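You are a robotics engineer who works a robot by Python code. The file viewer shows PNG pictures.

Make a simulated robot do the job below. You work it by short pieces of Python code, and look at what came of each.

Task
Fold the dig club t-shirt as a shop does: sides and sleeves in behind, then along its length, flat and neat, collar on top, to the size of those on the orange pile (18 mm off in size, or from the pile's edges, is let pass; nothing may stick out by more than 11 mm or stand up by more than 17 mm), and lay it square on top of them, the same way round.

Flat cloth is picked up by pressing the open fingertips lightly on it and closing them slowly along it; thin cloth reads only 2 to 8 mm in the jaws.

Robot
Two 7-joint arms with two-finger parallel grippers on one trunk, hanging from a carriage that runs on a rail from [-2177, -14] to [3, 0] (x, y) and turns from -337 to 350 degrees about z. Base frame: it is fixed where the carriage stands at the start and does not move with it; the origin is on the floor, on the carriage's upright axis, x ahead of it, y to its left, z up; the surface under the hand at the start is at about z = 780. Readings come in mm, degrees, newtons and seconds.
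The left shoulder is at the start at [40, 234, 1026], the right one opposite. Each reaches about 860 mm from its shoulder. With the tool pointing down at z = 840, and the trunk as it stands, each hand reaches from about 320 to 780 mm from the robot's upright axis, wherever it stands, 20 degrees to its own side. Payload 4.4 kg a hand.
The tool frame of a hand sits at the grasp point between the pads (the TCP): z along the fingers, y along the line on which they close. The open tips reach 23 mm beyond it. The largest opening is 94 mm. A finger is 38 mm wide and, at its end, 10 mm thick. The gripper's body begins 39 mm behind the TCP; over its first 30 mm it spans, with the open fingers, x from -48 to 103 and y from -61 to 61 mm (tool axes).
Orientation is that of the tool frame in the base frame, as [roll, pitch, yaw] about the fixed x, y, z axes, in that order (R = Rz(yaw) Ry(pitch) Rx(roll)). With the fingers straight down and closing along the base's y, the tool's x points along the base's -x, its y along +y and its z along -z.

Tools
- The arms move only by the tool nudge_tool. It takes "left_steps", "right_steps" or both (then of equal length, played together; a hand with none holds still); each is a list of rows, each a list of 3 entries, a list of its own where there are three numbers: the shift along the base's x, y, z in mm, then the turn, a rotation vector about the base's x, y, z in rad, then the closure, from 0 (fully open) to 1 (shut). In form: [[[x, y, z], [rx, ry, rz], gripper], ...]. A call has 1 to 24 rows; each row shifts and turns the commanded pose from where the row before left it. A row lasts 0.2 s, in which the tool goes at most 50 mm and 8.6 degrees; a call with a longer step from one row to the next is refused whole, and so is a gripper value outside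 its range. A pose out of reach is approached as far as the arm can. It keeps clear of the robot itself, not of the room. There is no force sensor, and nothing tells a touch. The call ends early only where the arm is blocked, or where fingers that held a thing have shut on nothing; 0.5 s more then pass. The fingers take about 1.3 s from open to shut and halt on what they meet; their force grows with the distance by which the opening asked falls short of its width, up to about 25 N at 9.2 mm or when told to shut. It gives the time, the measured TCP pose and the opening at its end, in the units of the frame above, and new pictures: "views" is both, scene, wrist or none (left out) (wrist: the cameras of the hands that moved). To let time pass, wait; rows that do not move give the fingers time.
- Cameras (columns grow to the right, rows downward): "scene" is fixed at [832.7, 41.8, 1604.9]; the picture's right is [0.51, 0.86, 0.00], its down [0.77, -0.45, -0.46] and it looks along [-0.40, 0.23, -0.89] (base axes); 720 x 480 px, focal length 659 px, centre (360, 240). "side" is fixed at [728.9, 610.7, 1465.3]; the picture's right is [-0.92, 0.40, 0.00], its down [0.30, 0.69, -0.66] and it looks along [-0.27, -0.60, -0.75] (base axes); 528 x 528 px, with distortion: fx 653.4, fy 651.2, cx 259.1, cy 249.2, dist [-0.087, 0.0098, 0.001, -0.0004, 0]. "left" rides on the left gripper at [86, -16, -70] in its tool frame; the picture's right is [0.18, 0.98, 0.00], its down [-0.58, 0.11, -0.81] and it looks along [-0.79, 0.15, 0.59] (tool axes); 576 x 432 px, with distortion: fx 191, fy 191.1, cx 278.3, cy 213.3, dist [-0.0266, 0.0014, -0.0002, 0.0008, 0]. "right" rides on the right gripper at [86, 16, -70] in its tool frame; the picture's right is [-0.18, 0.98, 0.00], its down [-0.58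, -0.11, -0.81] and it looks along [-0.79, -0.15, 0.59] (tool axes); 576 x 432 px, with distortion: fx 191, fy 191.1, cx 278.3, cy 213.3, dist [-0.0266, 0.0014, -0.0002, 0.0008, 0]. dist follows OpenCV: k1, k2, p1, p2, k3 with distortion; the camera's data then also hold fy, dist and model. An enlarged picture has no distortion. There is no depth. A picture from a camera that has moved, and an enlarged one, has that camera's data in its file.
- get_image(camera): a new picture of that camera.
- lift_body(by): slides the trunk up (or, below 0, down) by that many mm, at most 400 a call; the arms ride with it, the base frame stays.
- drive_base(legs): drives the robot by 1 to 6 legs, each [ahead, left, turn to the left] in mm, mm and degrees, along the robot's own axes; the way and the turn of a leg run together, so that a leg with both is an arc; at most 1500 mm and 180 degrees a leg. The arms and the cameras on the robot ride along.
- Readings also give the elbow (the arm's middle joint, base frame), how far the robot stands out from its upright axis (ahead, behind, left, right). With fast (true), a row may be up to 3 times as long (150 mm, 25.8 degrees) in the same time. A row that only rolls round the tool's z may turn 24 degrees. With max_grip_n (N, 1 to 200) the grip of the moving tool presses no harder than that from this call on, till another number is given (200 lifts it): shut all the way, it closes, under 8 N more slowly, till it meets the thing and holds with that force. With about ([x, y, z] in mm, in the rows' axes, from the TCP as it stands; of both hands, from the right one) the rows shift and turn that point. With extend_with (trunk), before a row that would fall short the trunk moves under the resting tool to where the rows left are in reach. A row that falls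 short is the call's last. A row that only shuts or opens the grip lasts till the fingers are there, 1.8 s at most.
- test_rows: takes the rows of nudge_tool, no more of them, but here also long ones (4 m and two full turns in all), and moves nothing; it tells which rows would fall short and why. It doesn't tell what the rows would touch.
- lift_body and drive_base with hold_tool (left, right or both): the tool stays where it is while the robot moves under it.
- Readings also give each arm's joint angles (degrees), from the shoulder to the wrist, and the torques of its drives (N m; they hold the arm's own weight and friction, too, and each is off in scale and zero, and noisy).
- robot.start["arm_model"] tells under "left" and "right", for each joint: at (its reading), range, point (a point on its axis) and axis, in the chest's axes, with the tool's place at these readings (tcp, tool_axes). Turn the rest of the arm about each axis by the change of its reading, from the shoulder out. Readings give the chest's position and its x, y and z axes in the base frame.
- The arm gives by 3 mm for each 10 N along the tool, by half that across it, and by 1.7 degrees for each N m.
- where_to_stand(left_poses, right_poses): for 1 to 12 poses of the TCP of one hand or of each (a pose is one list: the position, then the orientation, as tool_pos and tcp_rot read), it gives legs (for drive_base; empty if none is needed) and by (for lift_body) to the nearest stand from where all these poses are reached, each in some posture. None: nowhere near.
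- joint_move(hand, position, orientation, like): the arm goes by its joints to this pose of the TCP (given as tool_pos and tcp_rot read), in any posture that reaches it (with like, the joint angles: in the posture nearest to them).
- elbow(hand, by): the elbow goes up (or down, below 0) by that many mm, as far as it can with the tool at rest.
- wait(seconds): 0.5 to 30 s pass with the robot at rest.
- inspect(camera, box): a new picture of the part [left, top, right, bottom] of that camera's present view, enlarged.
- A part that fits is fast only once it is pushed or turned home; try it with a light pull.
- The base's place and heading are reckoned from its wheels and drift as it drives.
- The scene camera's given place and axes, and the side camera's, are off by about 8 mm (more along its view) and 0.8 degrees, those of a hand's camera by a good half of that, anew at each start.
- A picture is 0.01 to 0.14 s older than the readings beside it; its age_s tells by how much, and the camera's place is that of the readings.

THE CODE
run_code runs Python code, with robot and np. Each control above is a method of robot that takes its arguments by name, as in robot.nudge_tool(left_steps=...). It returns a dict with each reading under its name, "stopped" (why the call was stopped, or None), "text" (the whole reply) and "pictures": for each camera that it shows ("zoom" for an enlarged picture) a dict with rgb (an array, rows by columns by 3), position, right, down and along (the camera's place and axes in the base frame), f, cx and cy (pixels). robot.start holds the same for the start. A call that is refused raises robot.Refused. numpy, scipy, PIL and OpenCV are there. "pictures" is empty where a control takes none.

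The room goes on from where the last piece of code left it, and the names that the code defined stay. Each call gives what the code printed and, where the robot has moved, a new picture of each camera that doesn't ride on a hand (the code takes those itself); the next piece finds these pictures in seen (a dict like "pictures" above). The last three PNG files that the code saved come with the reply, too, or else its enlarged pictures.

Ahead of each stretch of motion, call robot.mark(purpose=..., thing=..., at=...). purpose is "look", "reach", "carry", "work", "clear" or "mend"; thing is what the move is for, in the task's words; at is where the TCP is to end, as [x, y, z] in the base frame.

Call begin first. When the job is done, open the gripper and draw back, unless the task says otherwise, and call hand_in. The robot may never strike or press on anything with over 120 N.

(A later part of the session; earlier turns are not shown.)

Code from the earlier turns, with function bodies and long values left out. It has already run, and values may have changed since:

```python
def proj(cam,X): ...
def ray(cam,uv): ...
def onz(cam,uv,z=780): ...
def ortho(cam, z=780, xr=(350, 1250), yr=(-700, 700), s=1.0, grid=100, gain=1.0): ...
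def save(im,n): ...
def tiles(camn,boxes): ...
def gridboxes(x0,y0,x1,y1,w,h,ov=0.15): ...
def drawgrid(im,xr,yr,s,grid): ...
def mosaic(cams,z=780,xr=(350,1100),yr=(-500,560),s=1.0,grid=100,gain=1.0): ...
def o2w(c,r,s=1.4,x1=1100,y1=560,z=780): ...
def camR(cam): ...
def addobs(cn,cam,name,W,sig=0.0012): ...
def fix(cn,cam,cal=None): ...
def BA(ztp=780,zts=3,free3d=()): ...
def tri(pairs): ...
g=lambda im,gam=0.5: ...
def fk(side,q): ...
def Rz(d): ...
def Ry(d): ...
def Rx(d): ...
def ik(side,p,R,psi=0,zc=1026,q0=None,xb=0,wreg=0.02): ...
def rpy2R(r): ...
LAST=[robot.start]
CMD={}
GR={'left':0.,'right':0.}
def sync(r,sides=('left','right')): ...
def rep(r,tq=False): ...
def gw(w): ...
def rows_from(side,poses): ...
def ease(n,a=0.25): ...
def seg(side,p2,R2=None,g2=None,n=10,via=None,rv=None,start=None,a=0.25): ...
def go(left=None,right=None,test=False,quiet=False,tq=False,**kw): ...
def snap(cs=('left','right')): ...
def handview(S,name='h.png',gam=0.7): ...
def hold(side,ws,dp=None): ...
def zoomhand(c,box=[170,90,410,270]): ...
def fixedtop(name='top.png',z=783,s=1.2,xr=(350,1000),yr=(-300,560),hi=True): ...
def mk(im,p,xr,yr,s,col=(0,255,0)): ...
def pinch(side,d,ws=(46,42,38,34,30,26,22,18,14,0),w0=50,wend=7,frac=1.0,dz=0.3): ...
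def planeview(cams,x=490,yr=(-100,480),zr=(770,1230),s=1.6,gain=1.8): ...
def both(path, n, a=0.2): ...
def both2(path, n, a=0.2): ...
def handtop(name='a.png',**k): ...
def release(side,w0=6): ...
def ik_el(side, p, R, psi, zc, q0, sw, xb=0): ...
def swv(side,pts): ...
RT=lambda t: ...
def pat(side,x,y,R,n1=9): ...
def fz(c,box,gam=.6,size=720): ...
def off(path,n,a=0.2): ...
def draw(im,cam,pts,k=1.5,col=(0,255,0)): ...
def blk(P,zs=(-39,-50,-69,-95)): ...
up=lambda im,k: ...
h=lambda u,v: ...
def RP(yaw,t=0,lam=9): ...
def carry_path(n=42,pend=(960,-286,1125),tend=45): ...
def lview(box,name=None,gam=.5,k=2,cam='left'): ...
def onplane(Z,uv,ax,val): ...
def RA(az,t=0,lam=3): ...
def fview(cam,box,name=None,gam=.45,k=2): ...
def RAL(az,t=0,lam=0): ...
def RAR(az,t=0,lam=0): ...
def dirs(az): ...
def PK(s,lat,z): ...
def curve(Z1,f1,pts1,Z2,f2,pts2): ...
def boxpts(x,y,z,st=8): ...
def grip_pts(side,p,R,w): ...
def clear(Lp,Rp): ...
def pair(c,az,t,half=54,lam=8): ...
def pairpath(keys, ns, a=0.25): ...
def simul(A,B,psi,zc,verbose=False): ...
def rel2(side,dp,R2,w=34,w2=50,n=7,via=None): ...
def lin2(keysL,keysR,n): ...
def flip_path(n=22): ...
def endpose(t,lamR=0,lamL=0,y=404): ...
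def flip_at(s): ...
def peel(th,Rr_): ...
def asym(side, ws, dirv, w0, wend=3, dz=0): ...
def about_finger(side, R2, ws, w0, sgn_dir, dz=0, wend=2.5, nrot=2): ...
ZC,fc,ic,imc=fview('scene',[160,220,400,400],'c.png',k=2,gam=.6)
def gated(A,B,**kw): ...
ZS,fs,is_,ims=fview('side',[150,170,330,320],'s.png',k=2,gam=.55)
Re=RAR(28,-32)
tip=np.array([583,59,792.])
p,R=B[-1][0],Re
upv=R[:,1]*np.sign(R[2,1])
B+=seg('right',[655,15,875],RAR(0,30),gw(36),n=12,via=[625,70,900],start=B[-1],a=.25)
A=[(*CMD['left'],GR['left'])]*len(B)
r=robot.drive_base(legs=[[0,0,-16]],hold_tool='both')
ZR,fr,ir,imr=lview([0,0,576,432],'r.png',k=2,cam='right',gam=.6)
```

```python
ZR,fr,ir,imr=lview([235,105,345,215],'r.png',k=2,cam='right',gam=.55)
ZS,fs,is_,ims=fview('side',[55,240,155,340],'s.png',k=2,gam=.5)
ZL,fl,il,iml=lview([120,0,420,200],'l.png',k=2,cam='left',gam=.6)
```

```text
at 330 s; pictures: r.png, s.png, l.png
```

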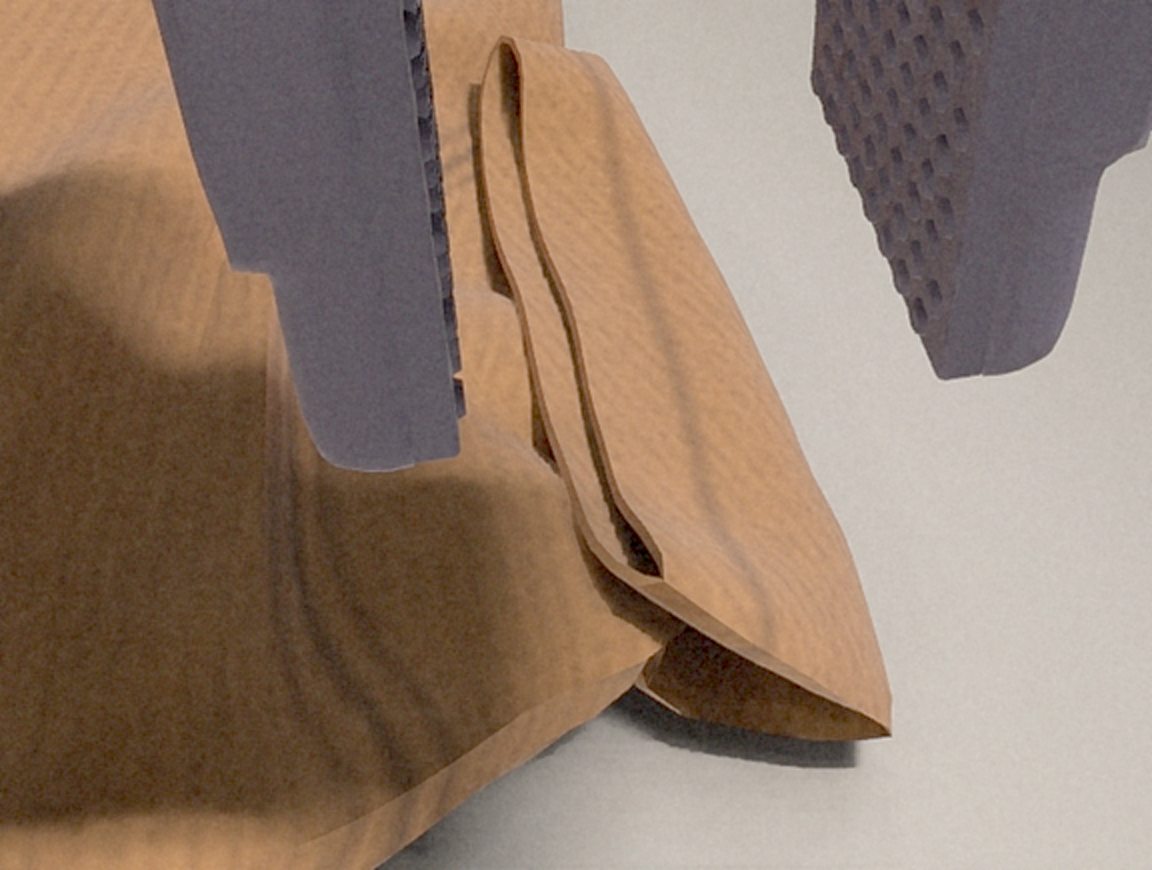

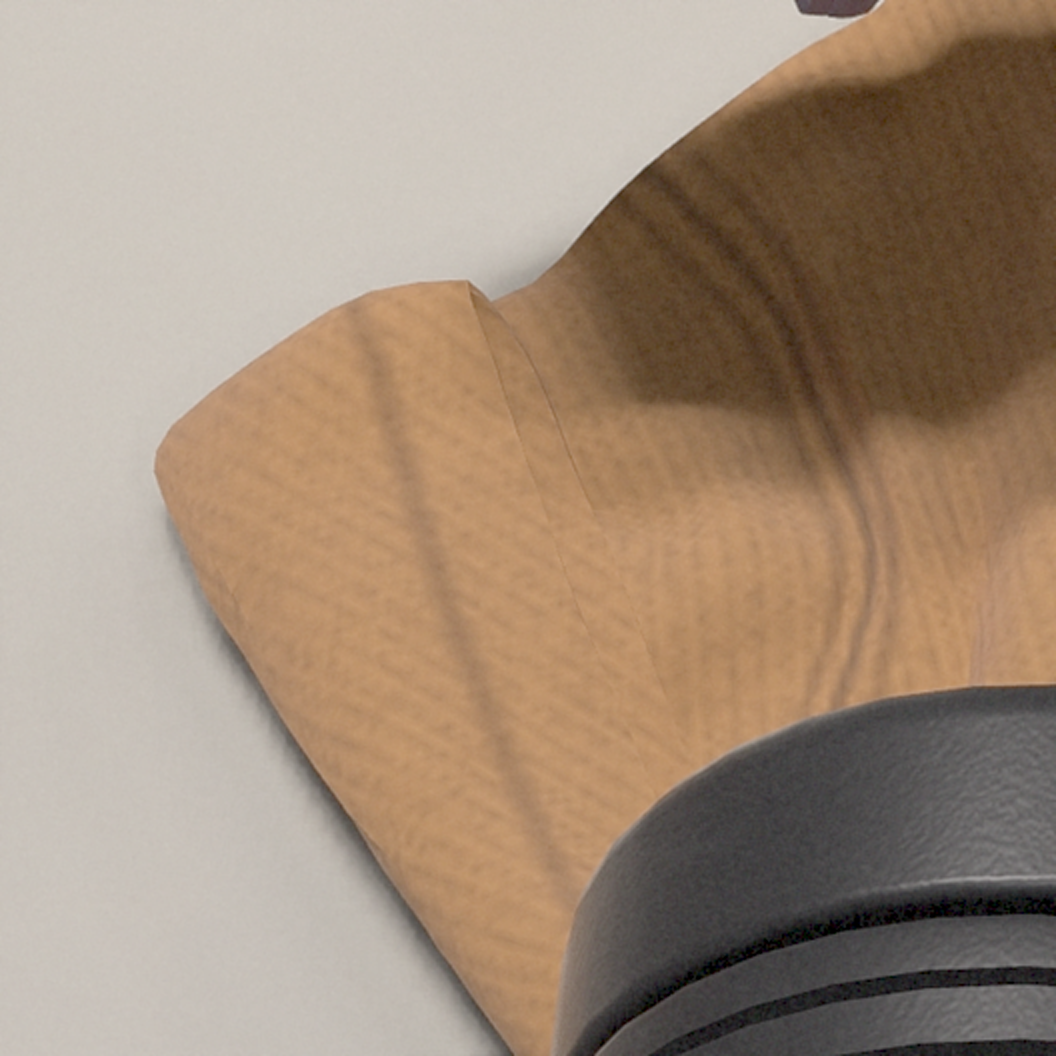

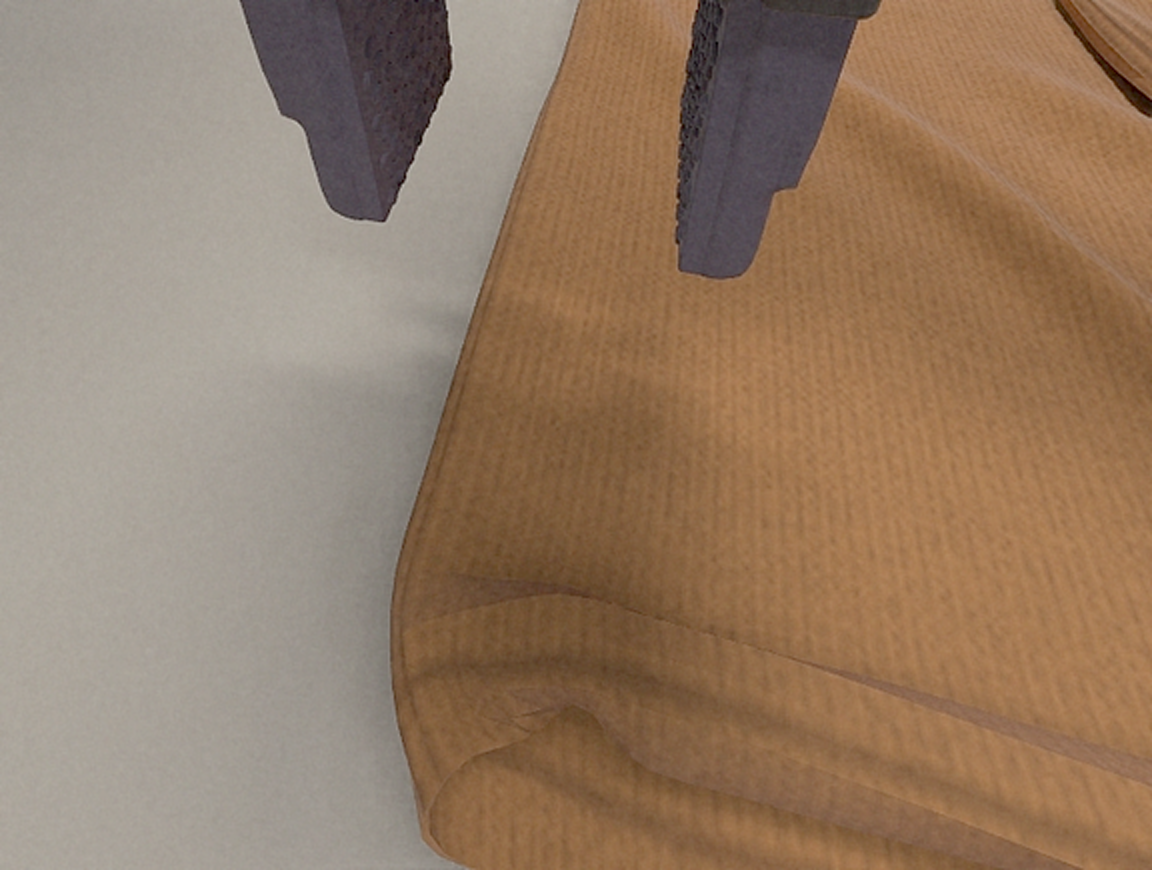

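```python
print('corner',tri([(ZR,fr(662,580)),(ZS,fs(470,282))]))
print('stitch',tri([(ZR,fr(770,655)),(ZS,fs(355,305))]))
print('loop',tri([(ZR,fr(890,735)),(ZS,fs(157,458))]))
print('armhole top',tri([(ZR,fr(412,790)),(ZS,fs(648,172))]))
print('upper edge'); curve(ZS,fs,[(490,345),(520,440),(560,560),(600,660)],ZR,fr,[(662,570),(615,495),(585,410),(570,310),(535,230),(518,140),(520,60)])
print('lower edge'); curve(ZS,fs,[(500,315),(540,372),(580,480),(640,640)],ZR,fr,[(640,585),(590,535),(560,460),(535,390),(520,300),(495,240),(480,160),(485,80)])
print('under top edge'); curve(ZS,fs,[(505,298),(540,280),(570,245),(610,200)],ZR,fr,[(680,630),(640,680),(560,735),(470,790),(380,860)])
# from the hem camera
for uv in ((480,300),(420,510),(392,620),(400,740),(425,840)): print(uv,onz(ZL,fl(*uv),783)[0].round(1))
```

```text
corner (array([697.71491413,  23.85437068, 805.45722468]), [0.9, 0.9])
stitch (array([712.2763392 ,  18.74570375, 802.38751933]), [0.4, 0.4])
loop (array([740.90509348,  20.50380939, 787.5571773 ]), [0.6, 0.6])
armhole top (array([671.4008608 ,   4.18859253, 793.73663235]), [0.6, 0.6])
upper edge
(490, 345) [649. 549.] [699.  31. 802.] [0.1, 0.1]
(520, 440) [615. 495.] [699.  43. 796.] [0.1, 0.1]
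(560, 560) [584. 403.] [699.  60. 792.] [0.1, 0.1]
(600, 660) [565. 299.] [699.  78. 794.] [0.1, 0.1]
lower edge
(500, 315) [636. 581.] [696.  26. 801.] [0.0, 0.0]
(540, 372) [594. 539.] [694.  34. 798.] [0.0, 0.0]
(580, 480) [558. 455.] [693.  50. 793.] [0.0, 0.0]
(640, 640) [524. 326.] [693.  74. 790.] [0.0, 0.0]
under top edge
(505, 298) [600. 708.] [694.  16. 793.] [0.0, 0.0]
(540, 280) [554. 739.] [689.  13. 790.] [0.1, 0.1]
(570, 245) [521. 759.] [684.  10. 792.] [0.0, 0.0]
(610, 200) [470. 790.] [678.   6. 793.] [0.0, 0.0]
(480, 300) [717.2 334.1 783. ]
(420, 510) [715.8 381.  783. ]
(392, 620) [714.6 398.6 783. ]
(400, 740) [707.3 412.7 783. ]
(425, 840) [699.3 421.9 783. ]
at 330 s; pictures: none, as the robot has not moved
```

```python
Rg=RAR(0,45); offl=Rg[:,2]*23-np.array([.7071,0,.7071])*15
p1=np.array([686,25,797.5])-offl; p2=np.array([714,25,796.])-offl
B=seg('right',p1,Rg,gw(30),n=7,via=p1+[-14,-3,20]); B+=seg('right',p2,n=5,start=B[-1])
A=seg('left',[717,366,822],RAL(0,0),gw(44),n=7,via=[715,364,860]); A+=seg('left',[717,366,803.3],n=5,start=A[-1])
r=gated(A,B,tq=True)
ZR,fr,ir,imr=lview([200,90,360,210],'r.png',k=2,cam='right',gam=.5)
ZL,fl,il,iml=lview([150,20,430,230],'l.png',k=2,cam='left',gam=.5)
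```

```text
max step [(np.float64(12.2), np.float64(0.4)), (np.float64(10.9), np.float64(2.6))]
every row is in reach
t 333.0 stopped None base [-3.9, -0.6, -6.8] chest [0.2, 0.3, 1048.0] out [740.0, 90.0, 560.0, 300.0]
  left [717.  366.3 804.4] err [0.  0.3 1.1] rerr [ 0.   0.4 -0.1] w 44.3 q [85, 40, -95, 45, 93, -81, -78] elb [397.0, 405.0, 1016.0]
    tq [23.52, 0.08, 5.77, -0.94, -0.04, 0.08, -0.05]
  right [708.8  25.5 823.2] err [0.5 0.5 0.3] rerr [-0.3 -0.   0. ] w 28.8 q [91, -7, -115, 56, 58, -51, -12] elb [387.0, -205.0, 1041.0]
    tq [25.23, 1.14, 6.69, -2.2, -0.85, 0.12, -0.21]
at 333 s; pictures: scene, side, r.png, l.png
```

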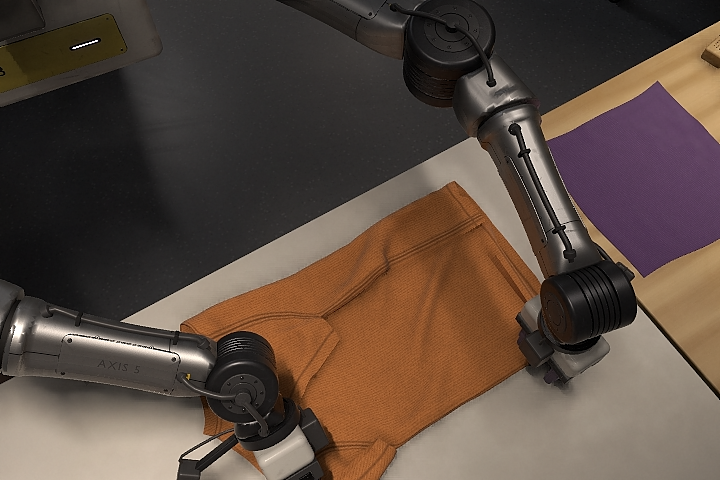

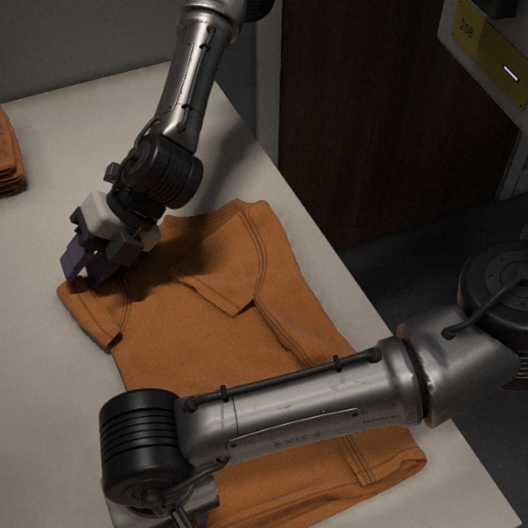

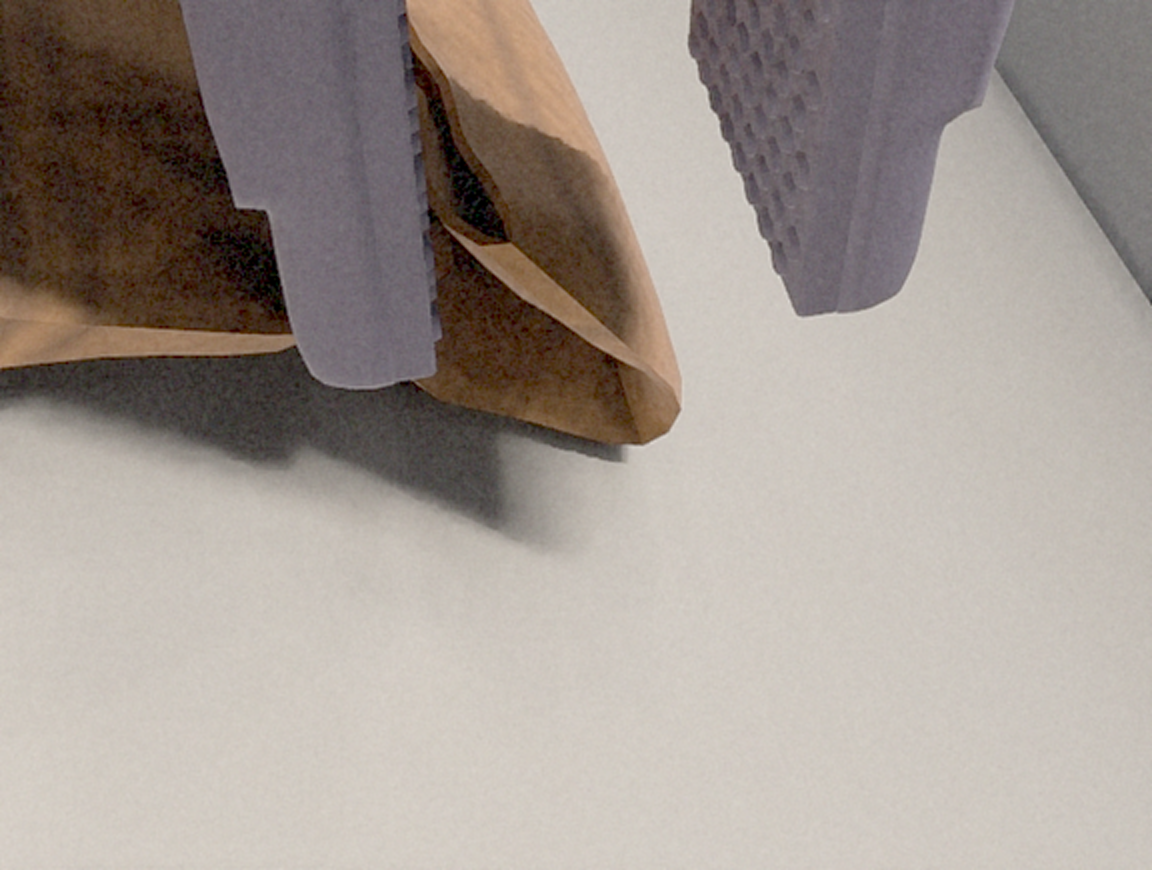

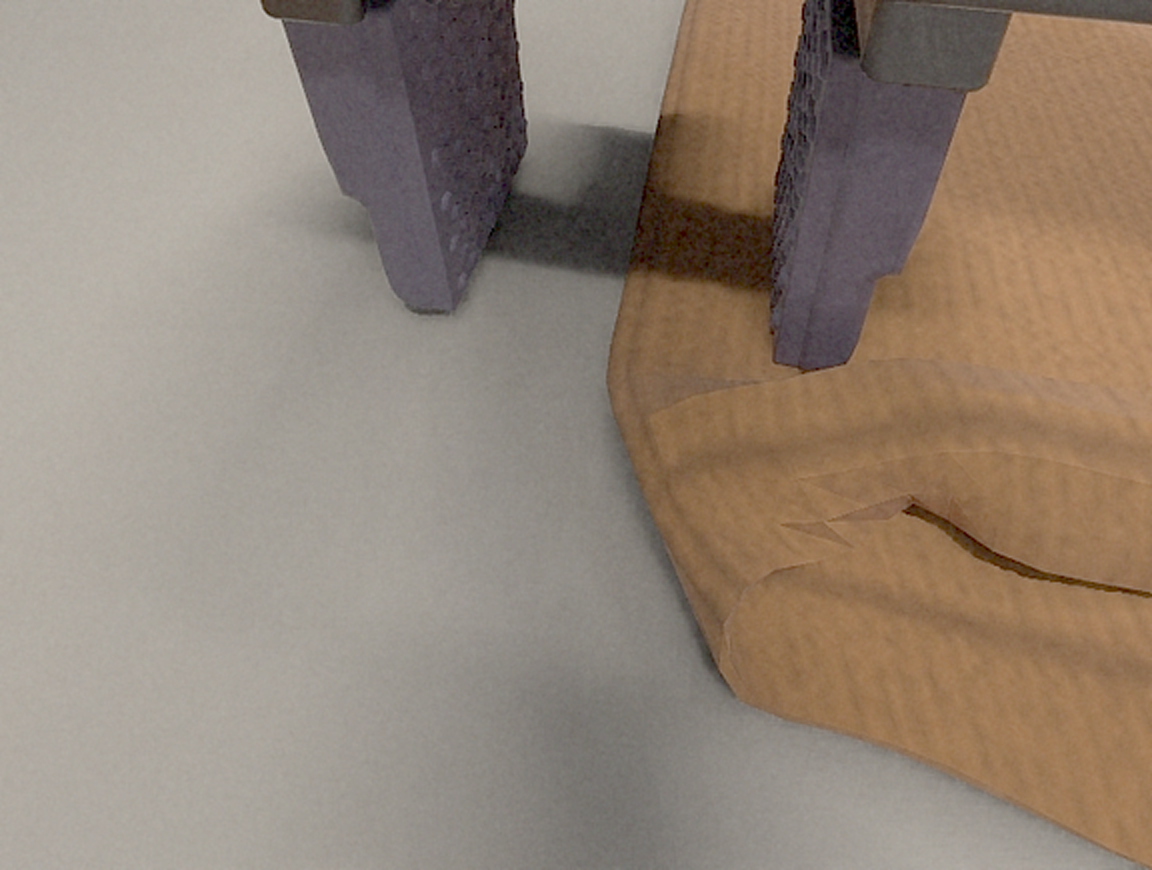

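```python
ZS,fs,is_,ims=fview('side',[45,240,125,320],'s.png',k=2,gam=.45)
p=np.array(LAST[0]['right_tool_pos']);R=rpy2R(LAST[0]['right_tcp_rot'])
for sy in (-1,1):
    for sx in (-19,19):
        q=p+R@np.array([sx,sy*14.4,23]); print(q.round(1),ir(q).round(),is_(q).round())
```

```text
[735.2  44.5 817. ] [684.  62.] [382. 546.]
[735.2   6.5 817.2] [794. 350.] [294. 272.]
[714.9  44.4 796.7] [411.  95.] [626. 608.]
[714.9   6.4 796.9] [451. 404.] [534. 339.]
at 333 s; pictures: s.png
```

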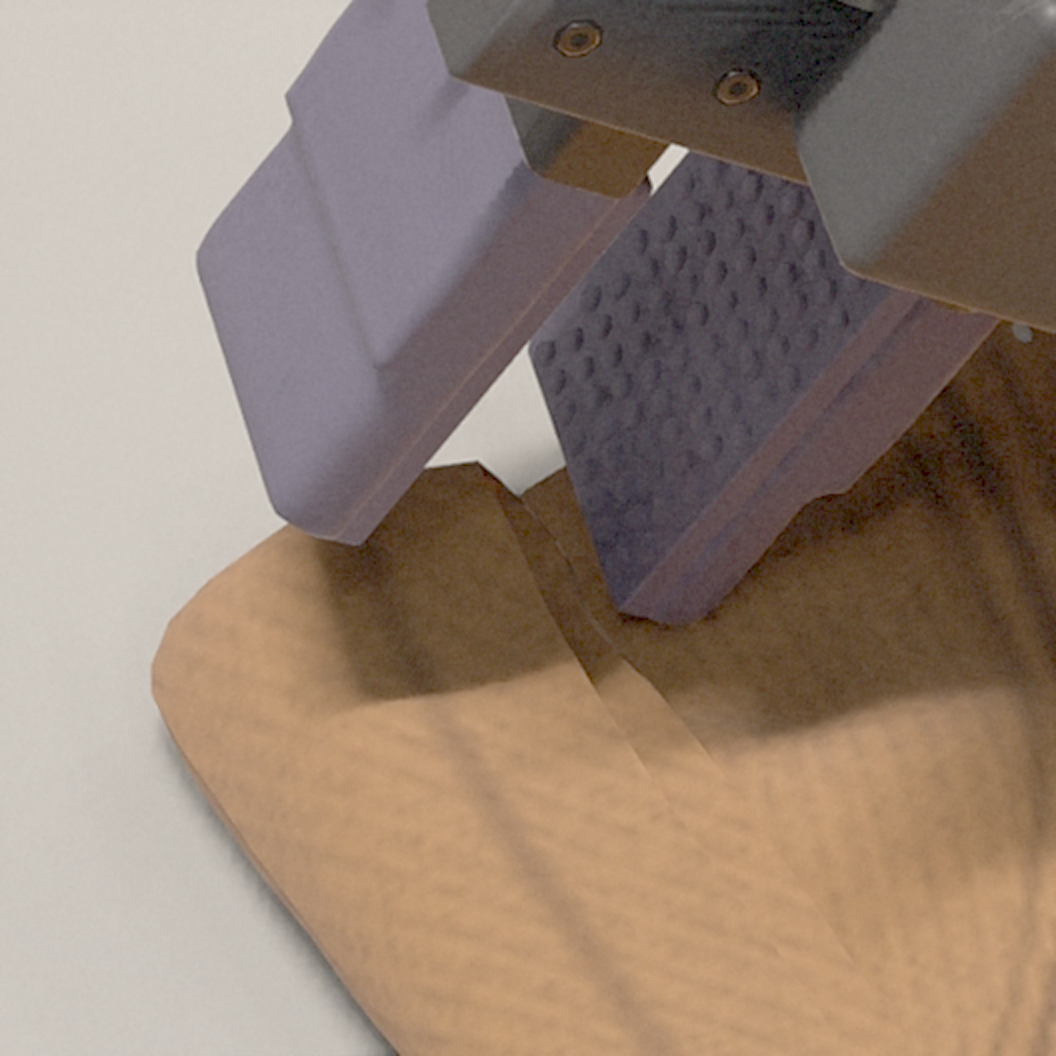

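```python
print('corner',tri([(ZR,fr(512,242)),(ZS,fs(478,462))]))
print('loop',tri([(ZR,fr(680,405)),(ZS,fs(153,668))]))
print('top edge'); curve(ZS,fs,[(430,468),(285,526),(220,575),(170,620)],ZR,fr,[(512,242),(570,300),(630,348),(665,375),(680,400)])
print('upper edge'); curve(ZS,fs,[(500,505),(525,560),(570,645),(625,740)],ZR,fr,[(512,240),(495,195),(465,140),(448,85),(415,40)])
print('lower edge'); curve(ZS,fs,[(520,498),(570,570),(610,645)],ZR,fr,[(490,250),(445,222),(432,200),(425,120),(415,60)])
print('under edge'); curve(ZS,fs,[(528,492),(560,472)],ZR,fr,[(640,443),(540,425),(430,392),(410,380),(300,345)])
for uv in ((640,443),(540,425),(430,392),(290,342),(100,340)): print(uv,onz(ZR,fr(*uv),783)[0].round(),onz(ZR,fr(*uv),790)[0].round())
```

```text
corner (array([723.02133726,  24.44860282, 800.75871739]), [1.2, 1.2])
loop (array([759.56660044,  27.76203263, 789.69828637]), [0.8, 0.8])
top edge
(430, 468) [566. 296.] [729.  22. 800.] [0.0, 0.0]
(285, 526) [655. 367.] [744.  21. 798.] [0.1, 0.1]
(220, 575) [680. 400.] [751.  22. 795.] [0.1, 0.1]
(170, 620) [680. 400.] [756.  25. 792.] [1.2, 1.2]
upper edge
(500, 505) [507. 227.] [723.  28. 799.] [0.0, 0.0]
(525, 560) [486. 179.] [723.  36. 798.] [0.0, 0.0]
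(570, 645) [455. 109.] [721.  47. 797.] [0.1, 0.1]
(625, 740) [417.  43.] [719.  59. 794.] [0.1, 0.1]
lower edge
(520, 498) [480. 244.] [721.  27. 797.] [0.0, 0.0]
(570, 570) [432. 194.] [719.  35. 794.] [0.1, 0.1]
(610, 645) [421.  94.] [717.  47. 795.] [0.0, 0.0]
under edge
(528, 492) [410. 380.] [720.  17. 787.] [0.0, 0.0]
(560, 472) [386. 372.] [717.  16. 788.] [0.2, 0.2]
(640, 443) [759.  27. 783.] [749.  19. 790.]
(540, 425) [742.  23. 783.] [734.  16. 790.]
(430, 392) [727.  21. 783.] [720.  14. 790.]
(290, 342) [710.  20. 783.] [704.  13. 790.]
(100, 340) [691.  12. 783.] [688.   6. 790.]
at 333 s; pictures: none, as the robot has not moved
```

```python
Rg=RAR(4,45); yv=Rg[:,1]*np.sign(Rg[2,1]); offl=Rg[:,2]*23-yv*14.4
B=[(np.array(q)-offl,Rg,gw(29)) for q in ([711,25.5,796],[711,26,793],[715,26.5,790],[720,27,789],[724,27,789],[726,27,789.5])]
r=gated(None,B,tq=True)
ZR,fr,ir,imr=lview([220,110,340,200],'r.png',k=2,cam='right',gam=.5)
ZS,fs,is_,ims=fview('side',[40,245,120,325],'s.png',k=2,gam=.45)
```

```text
max step [(np.float64(5.1), np.float64(4.0))]
every row is in reach
t 334.6 stopped None base [-3.9, -0.6, -6.8] chest [0.3, 0.2, 1047.9] out [750.0, 90.0, 560.0, 300.0]
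  left [717.1 366.3 804.5] err [0.1 0.3 1.2] rerr [ 0.   0.4 -0.1] w 44.3 q [85, 40, -95, 45, 93, -81, -78] elb [397.0, 405.0, 1016.0]
    tq [23.85, 0.37, 5.53, -0.55, -0.02, 0.1, -0.05]
  right [720.2  26.7 816.5] err [0.3 0.1 0.6] rerr [-0.2 -0.   0.2] w 28.6 q [89, -8, -114, 52, 59, -46, -18] elb [386.0, -202.0, 1030.0]
    tq [24.44, 0.67, 5.96, -2.47, -0.62, 0.27, -0.23]
at 336 s; pictures: scene, side, r.png, s.png
```

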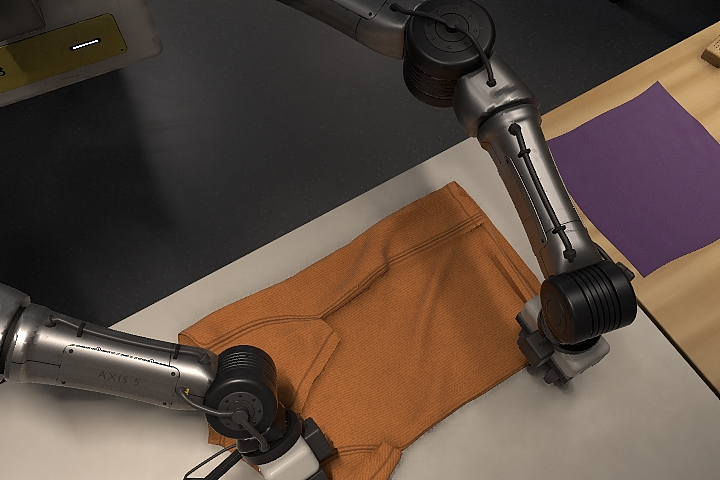

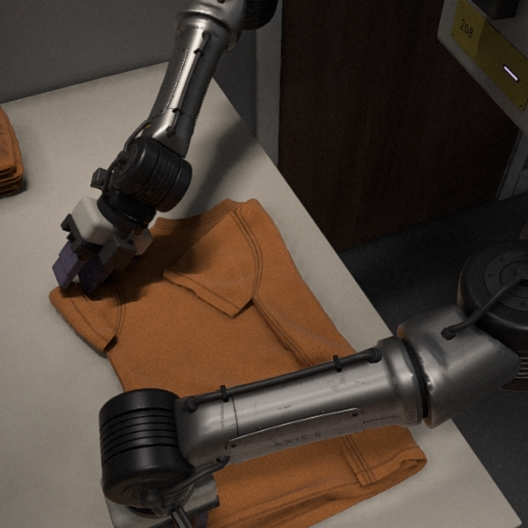

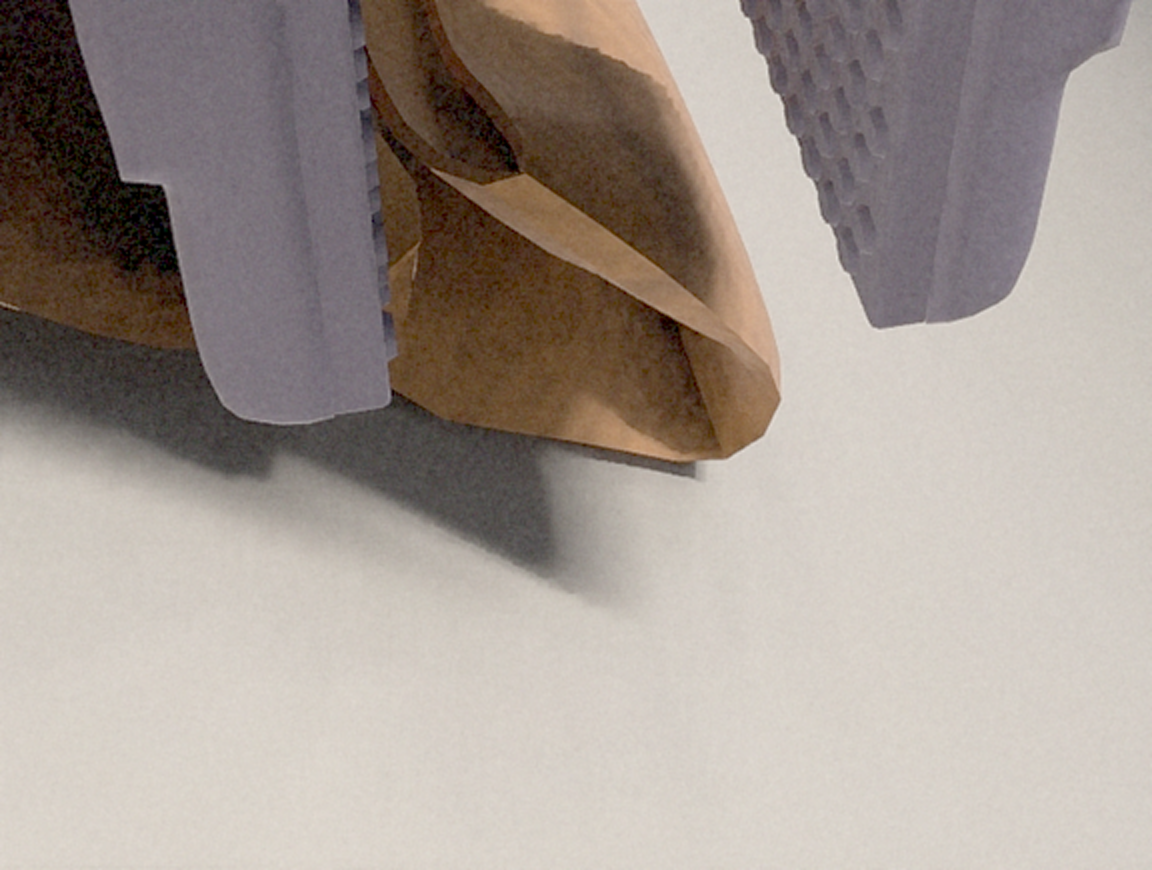

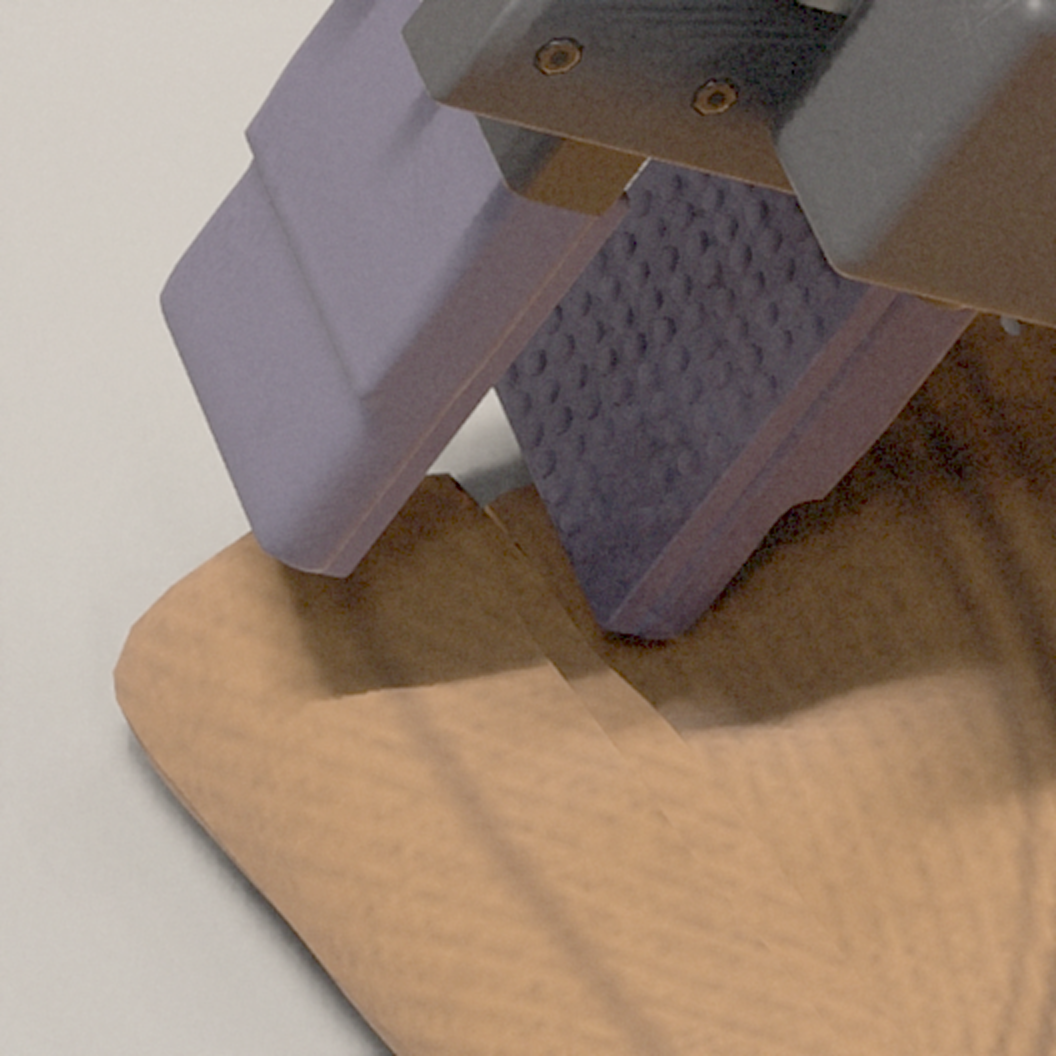

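```python
B=about_finger('right',RAR(4,20),[24,19,14,0],29,-dirs(4)[0],dz=0.3,nrot=4); B.append(B[-1])
pL,RL=CMD['left']
A=[(pL,RL,gw(w)) for w in (44,44,39,33,27,21,15,0,0,0)]
print(len(A),len(B))
r=gated(A,B,tq=True)
ZR,fr,ir,imr=lview([220,110,340,200],'r.png',k=2,cam='right',gam=.5)
ZS,fs,is_,ims=fview('side',[40,245,120,325],'s.png',k=2,gam=.45)
ZL,fl,il,iml=lview([150,20,430,230],'l.png',k=2,cam='left',gam=.5)
```

```text
10 10
max step [(np.float64(0.0), np.float64(0.0)), (np.float64(5.7), np.float64(6.3))]
right hand would fall short: row 4 (row 4: joint 2 at its end (1 is at the shoulder); short by 4.0 mm and 6.0 degrees; the last pose is in reach with the trunk moved by -50.0 mm; with extend_with the robot looks for a place from which the rows are in reach)
NOT RUN
at 336 s; pictures: scene, side, r.png, s.png, l.png
```

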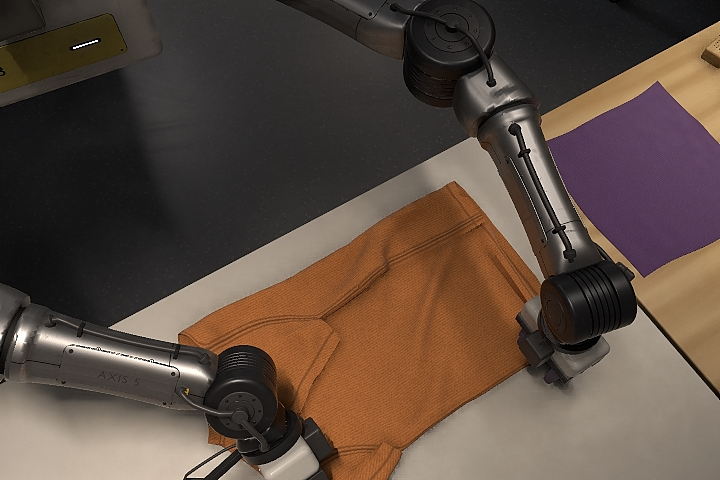

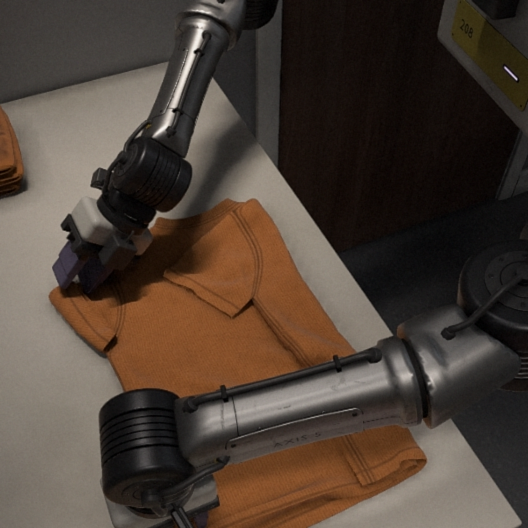

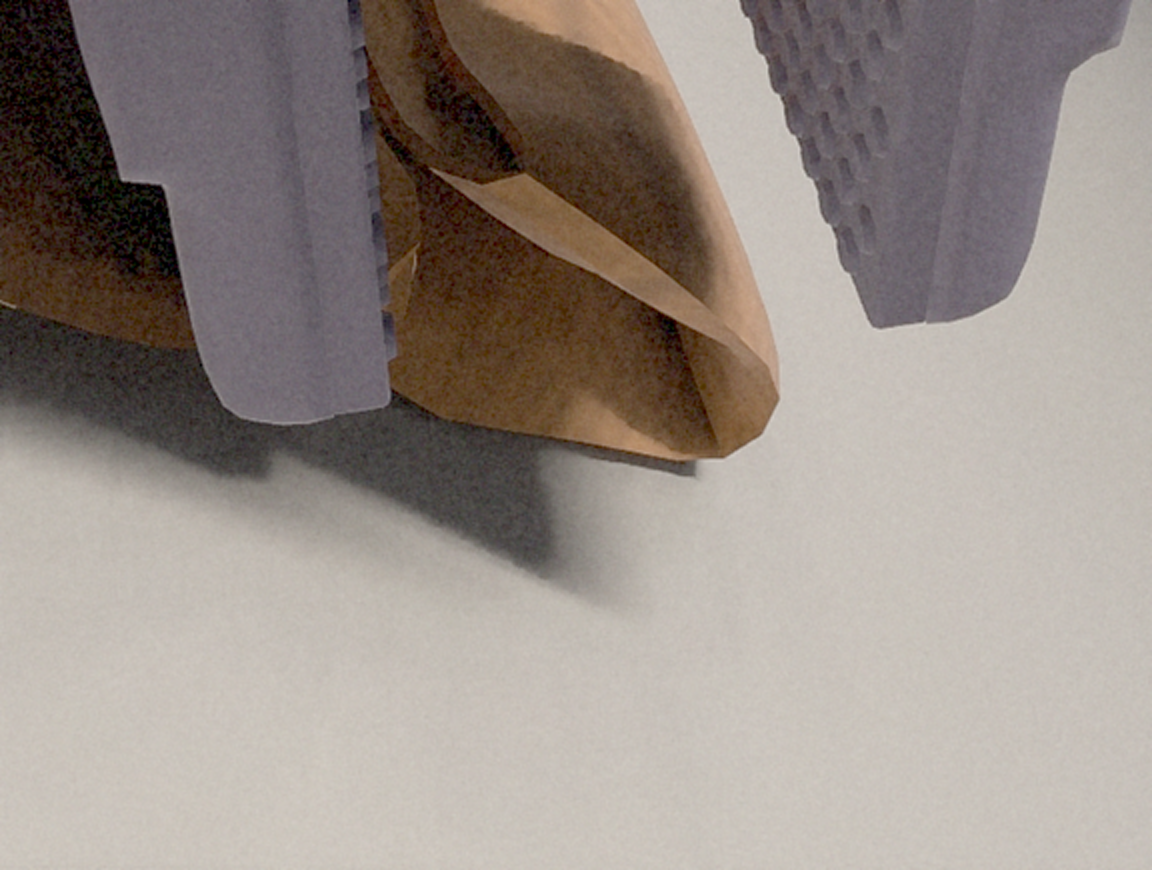

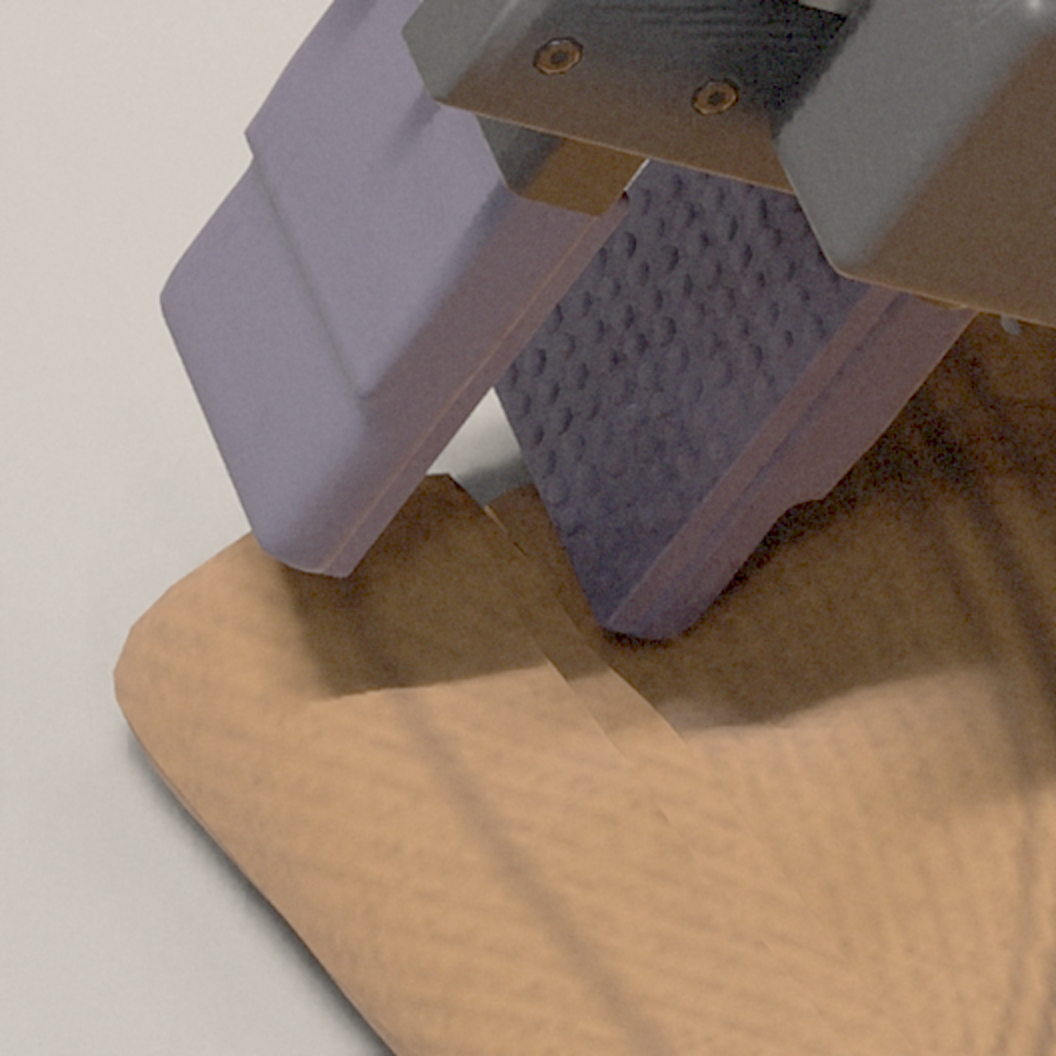

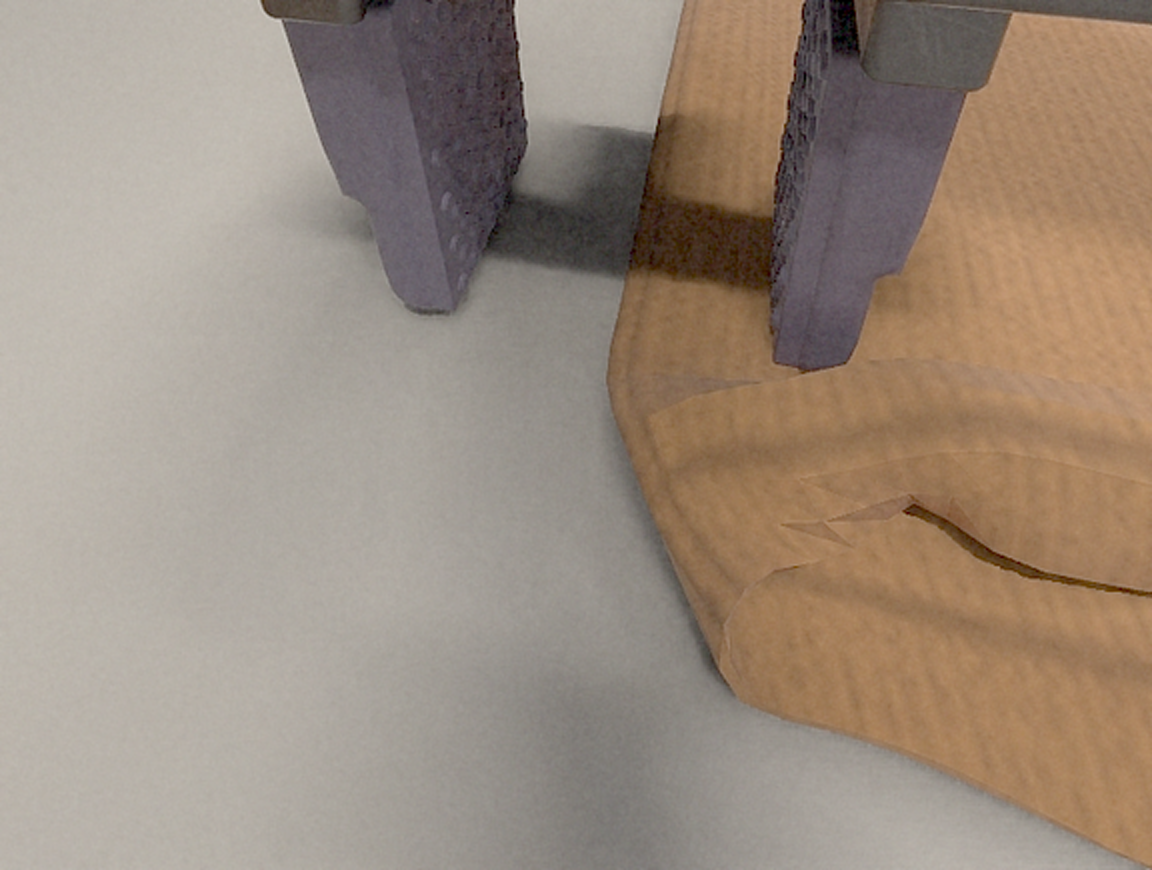

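```python
B=about_finger('right',RAR(4,27),[24,19,14,0],29,-dirs(4)[0],dz=1.8,nrot=3); B.append(B[-1])
B=[(b_[0]+np.array([-1.5,0,0]),b_[1],b_[2]) for b_ in B]
A=[(pL,RL,gw(w)) for w in (44,39,33,27,21,15,0,0,0)]
r=gated(A,B,tq=True)
ZR,fr,ir,imr=lview([220,110,340,200],'r.png',k=2,cam='right',gam=.5)
ZS,fs,is_,ims=fview('side',[40,245,120,325],'s.png',k=2,gam=.45)
ZL,fl,il,iml=lview([150,20,430,230],'l.png',k=2,cam='left',gam=.5)
```

```text
max step [(np.float64(0.0), np.float64(0.0)), (np.float64(5.7), np.float64(6.0))]
every row is in reach
t 338.3 stopped None base [-3.9, -0.6, -6.8] chest [0.3, 0.3, 1047.9] out [740.0, 90.0, 560.0, 300.0]
  left [717.6 365.8 804.6] err [ 0.6 -0.2  1.3] rerr [-0.1  0.3 -0.2] w 2.7 q [84, 40, -95, 45, 93, -81, -78] elb [397.0, 405.0, 1016.0]
    tq [22.5, 0.78, 5.14, -0.41, -0.08, 0.12, -0.01]
  right [716.6  26.4 811. ] err [ 0.2 -0.   0.5] rerr [-0.1 -0.   0.1] w 0.0 q [86, -14, -105, 34, 80, -58, -47] elb [379.0, -163.0, 1013.0]
    tq [25.4, -0.65, 5.23, -1.84, -0.39, 0.28, -0.26]
at 338 s; pictures: scene, side, r.png, s.png, l.png
```

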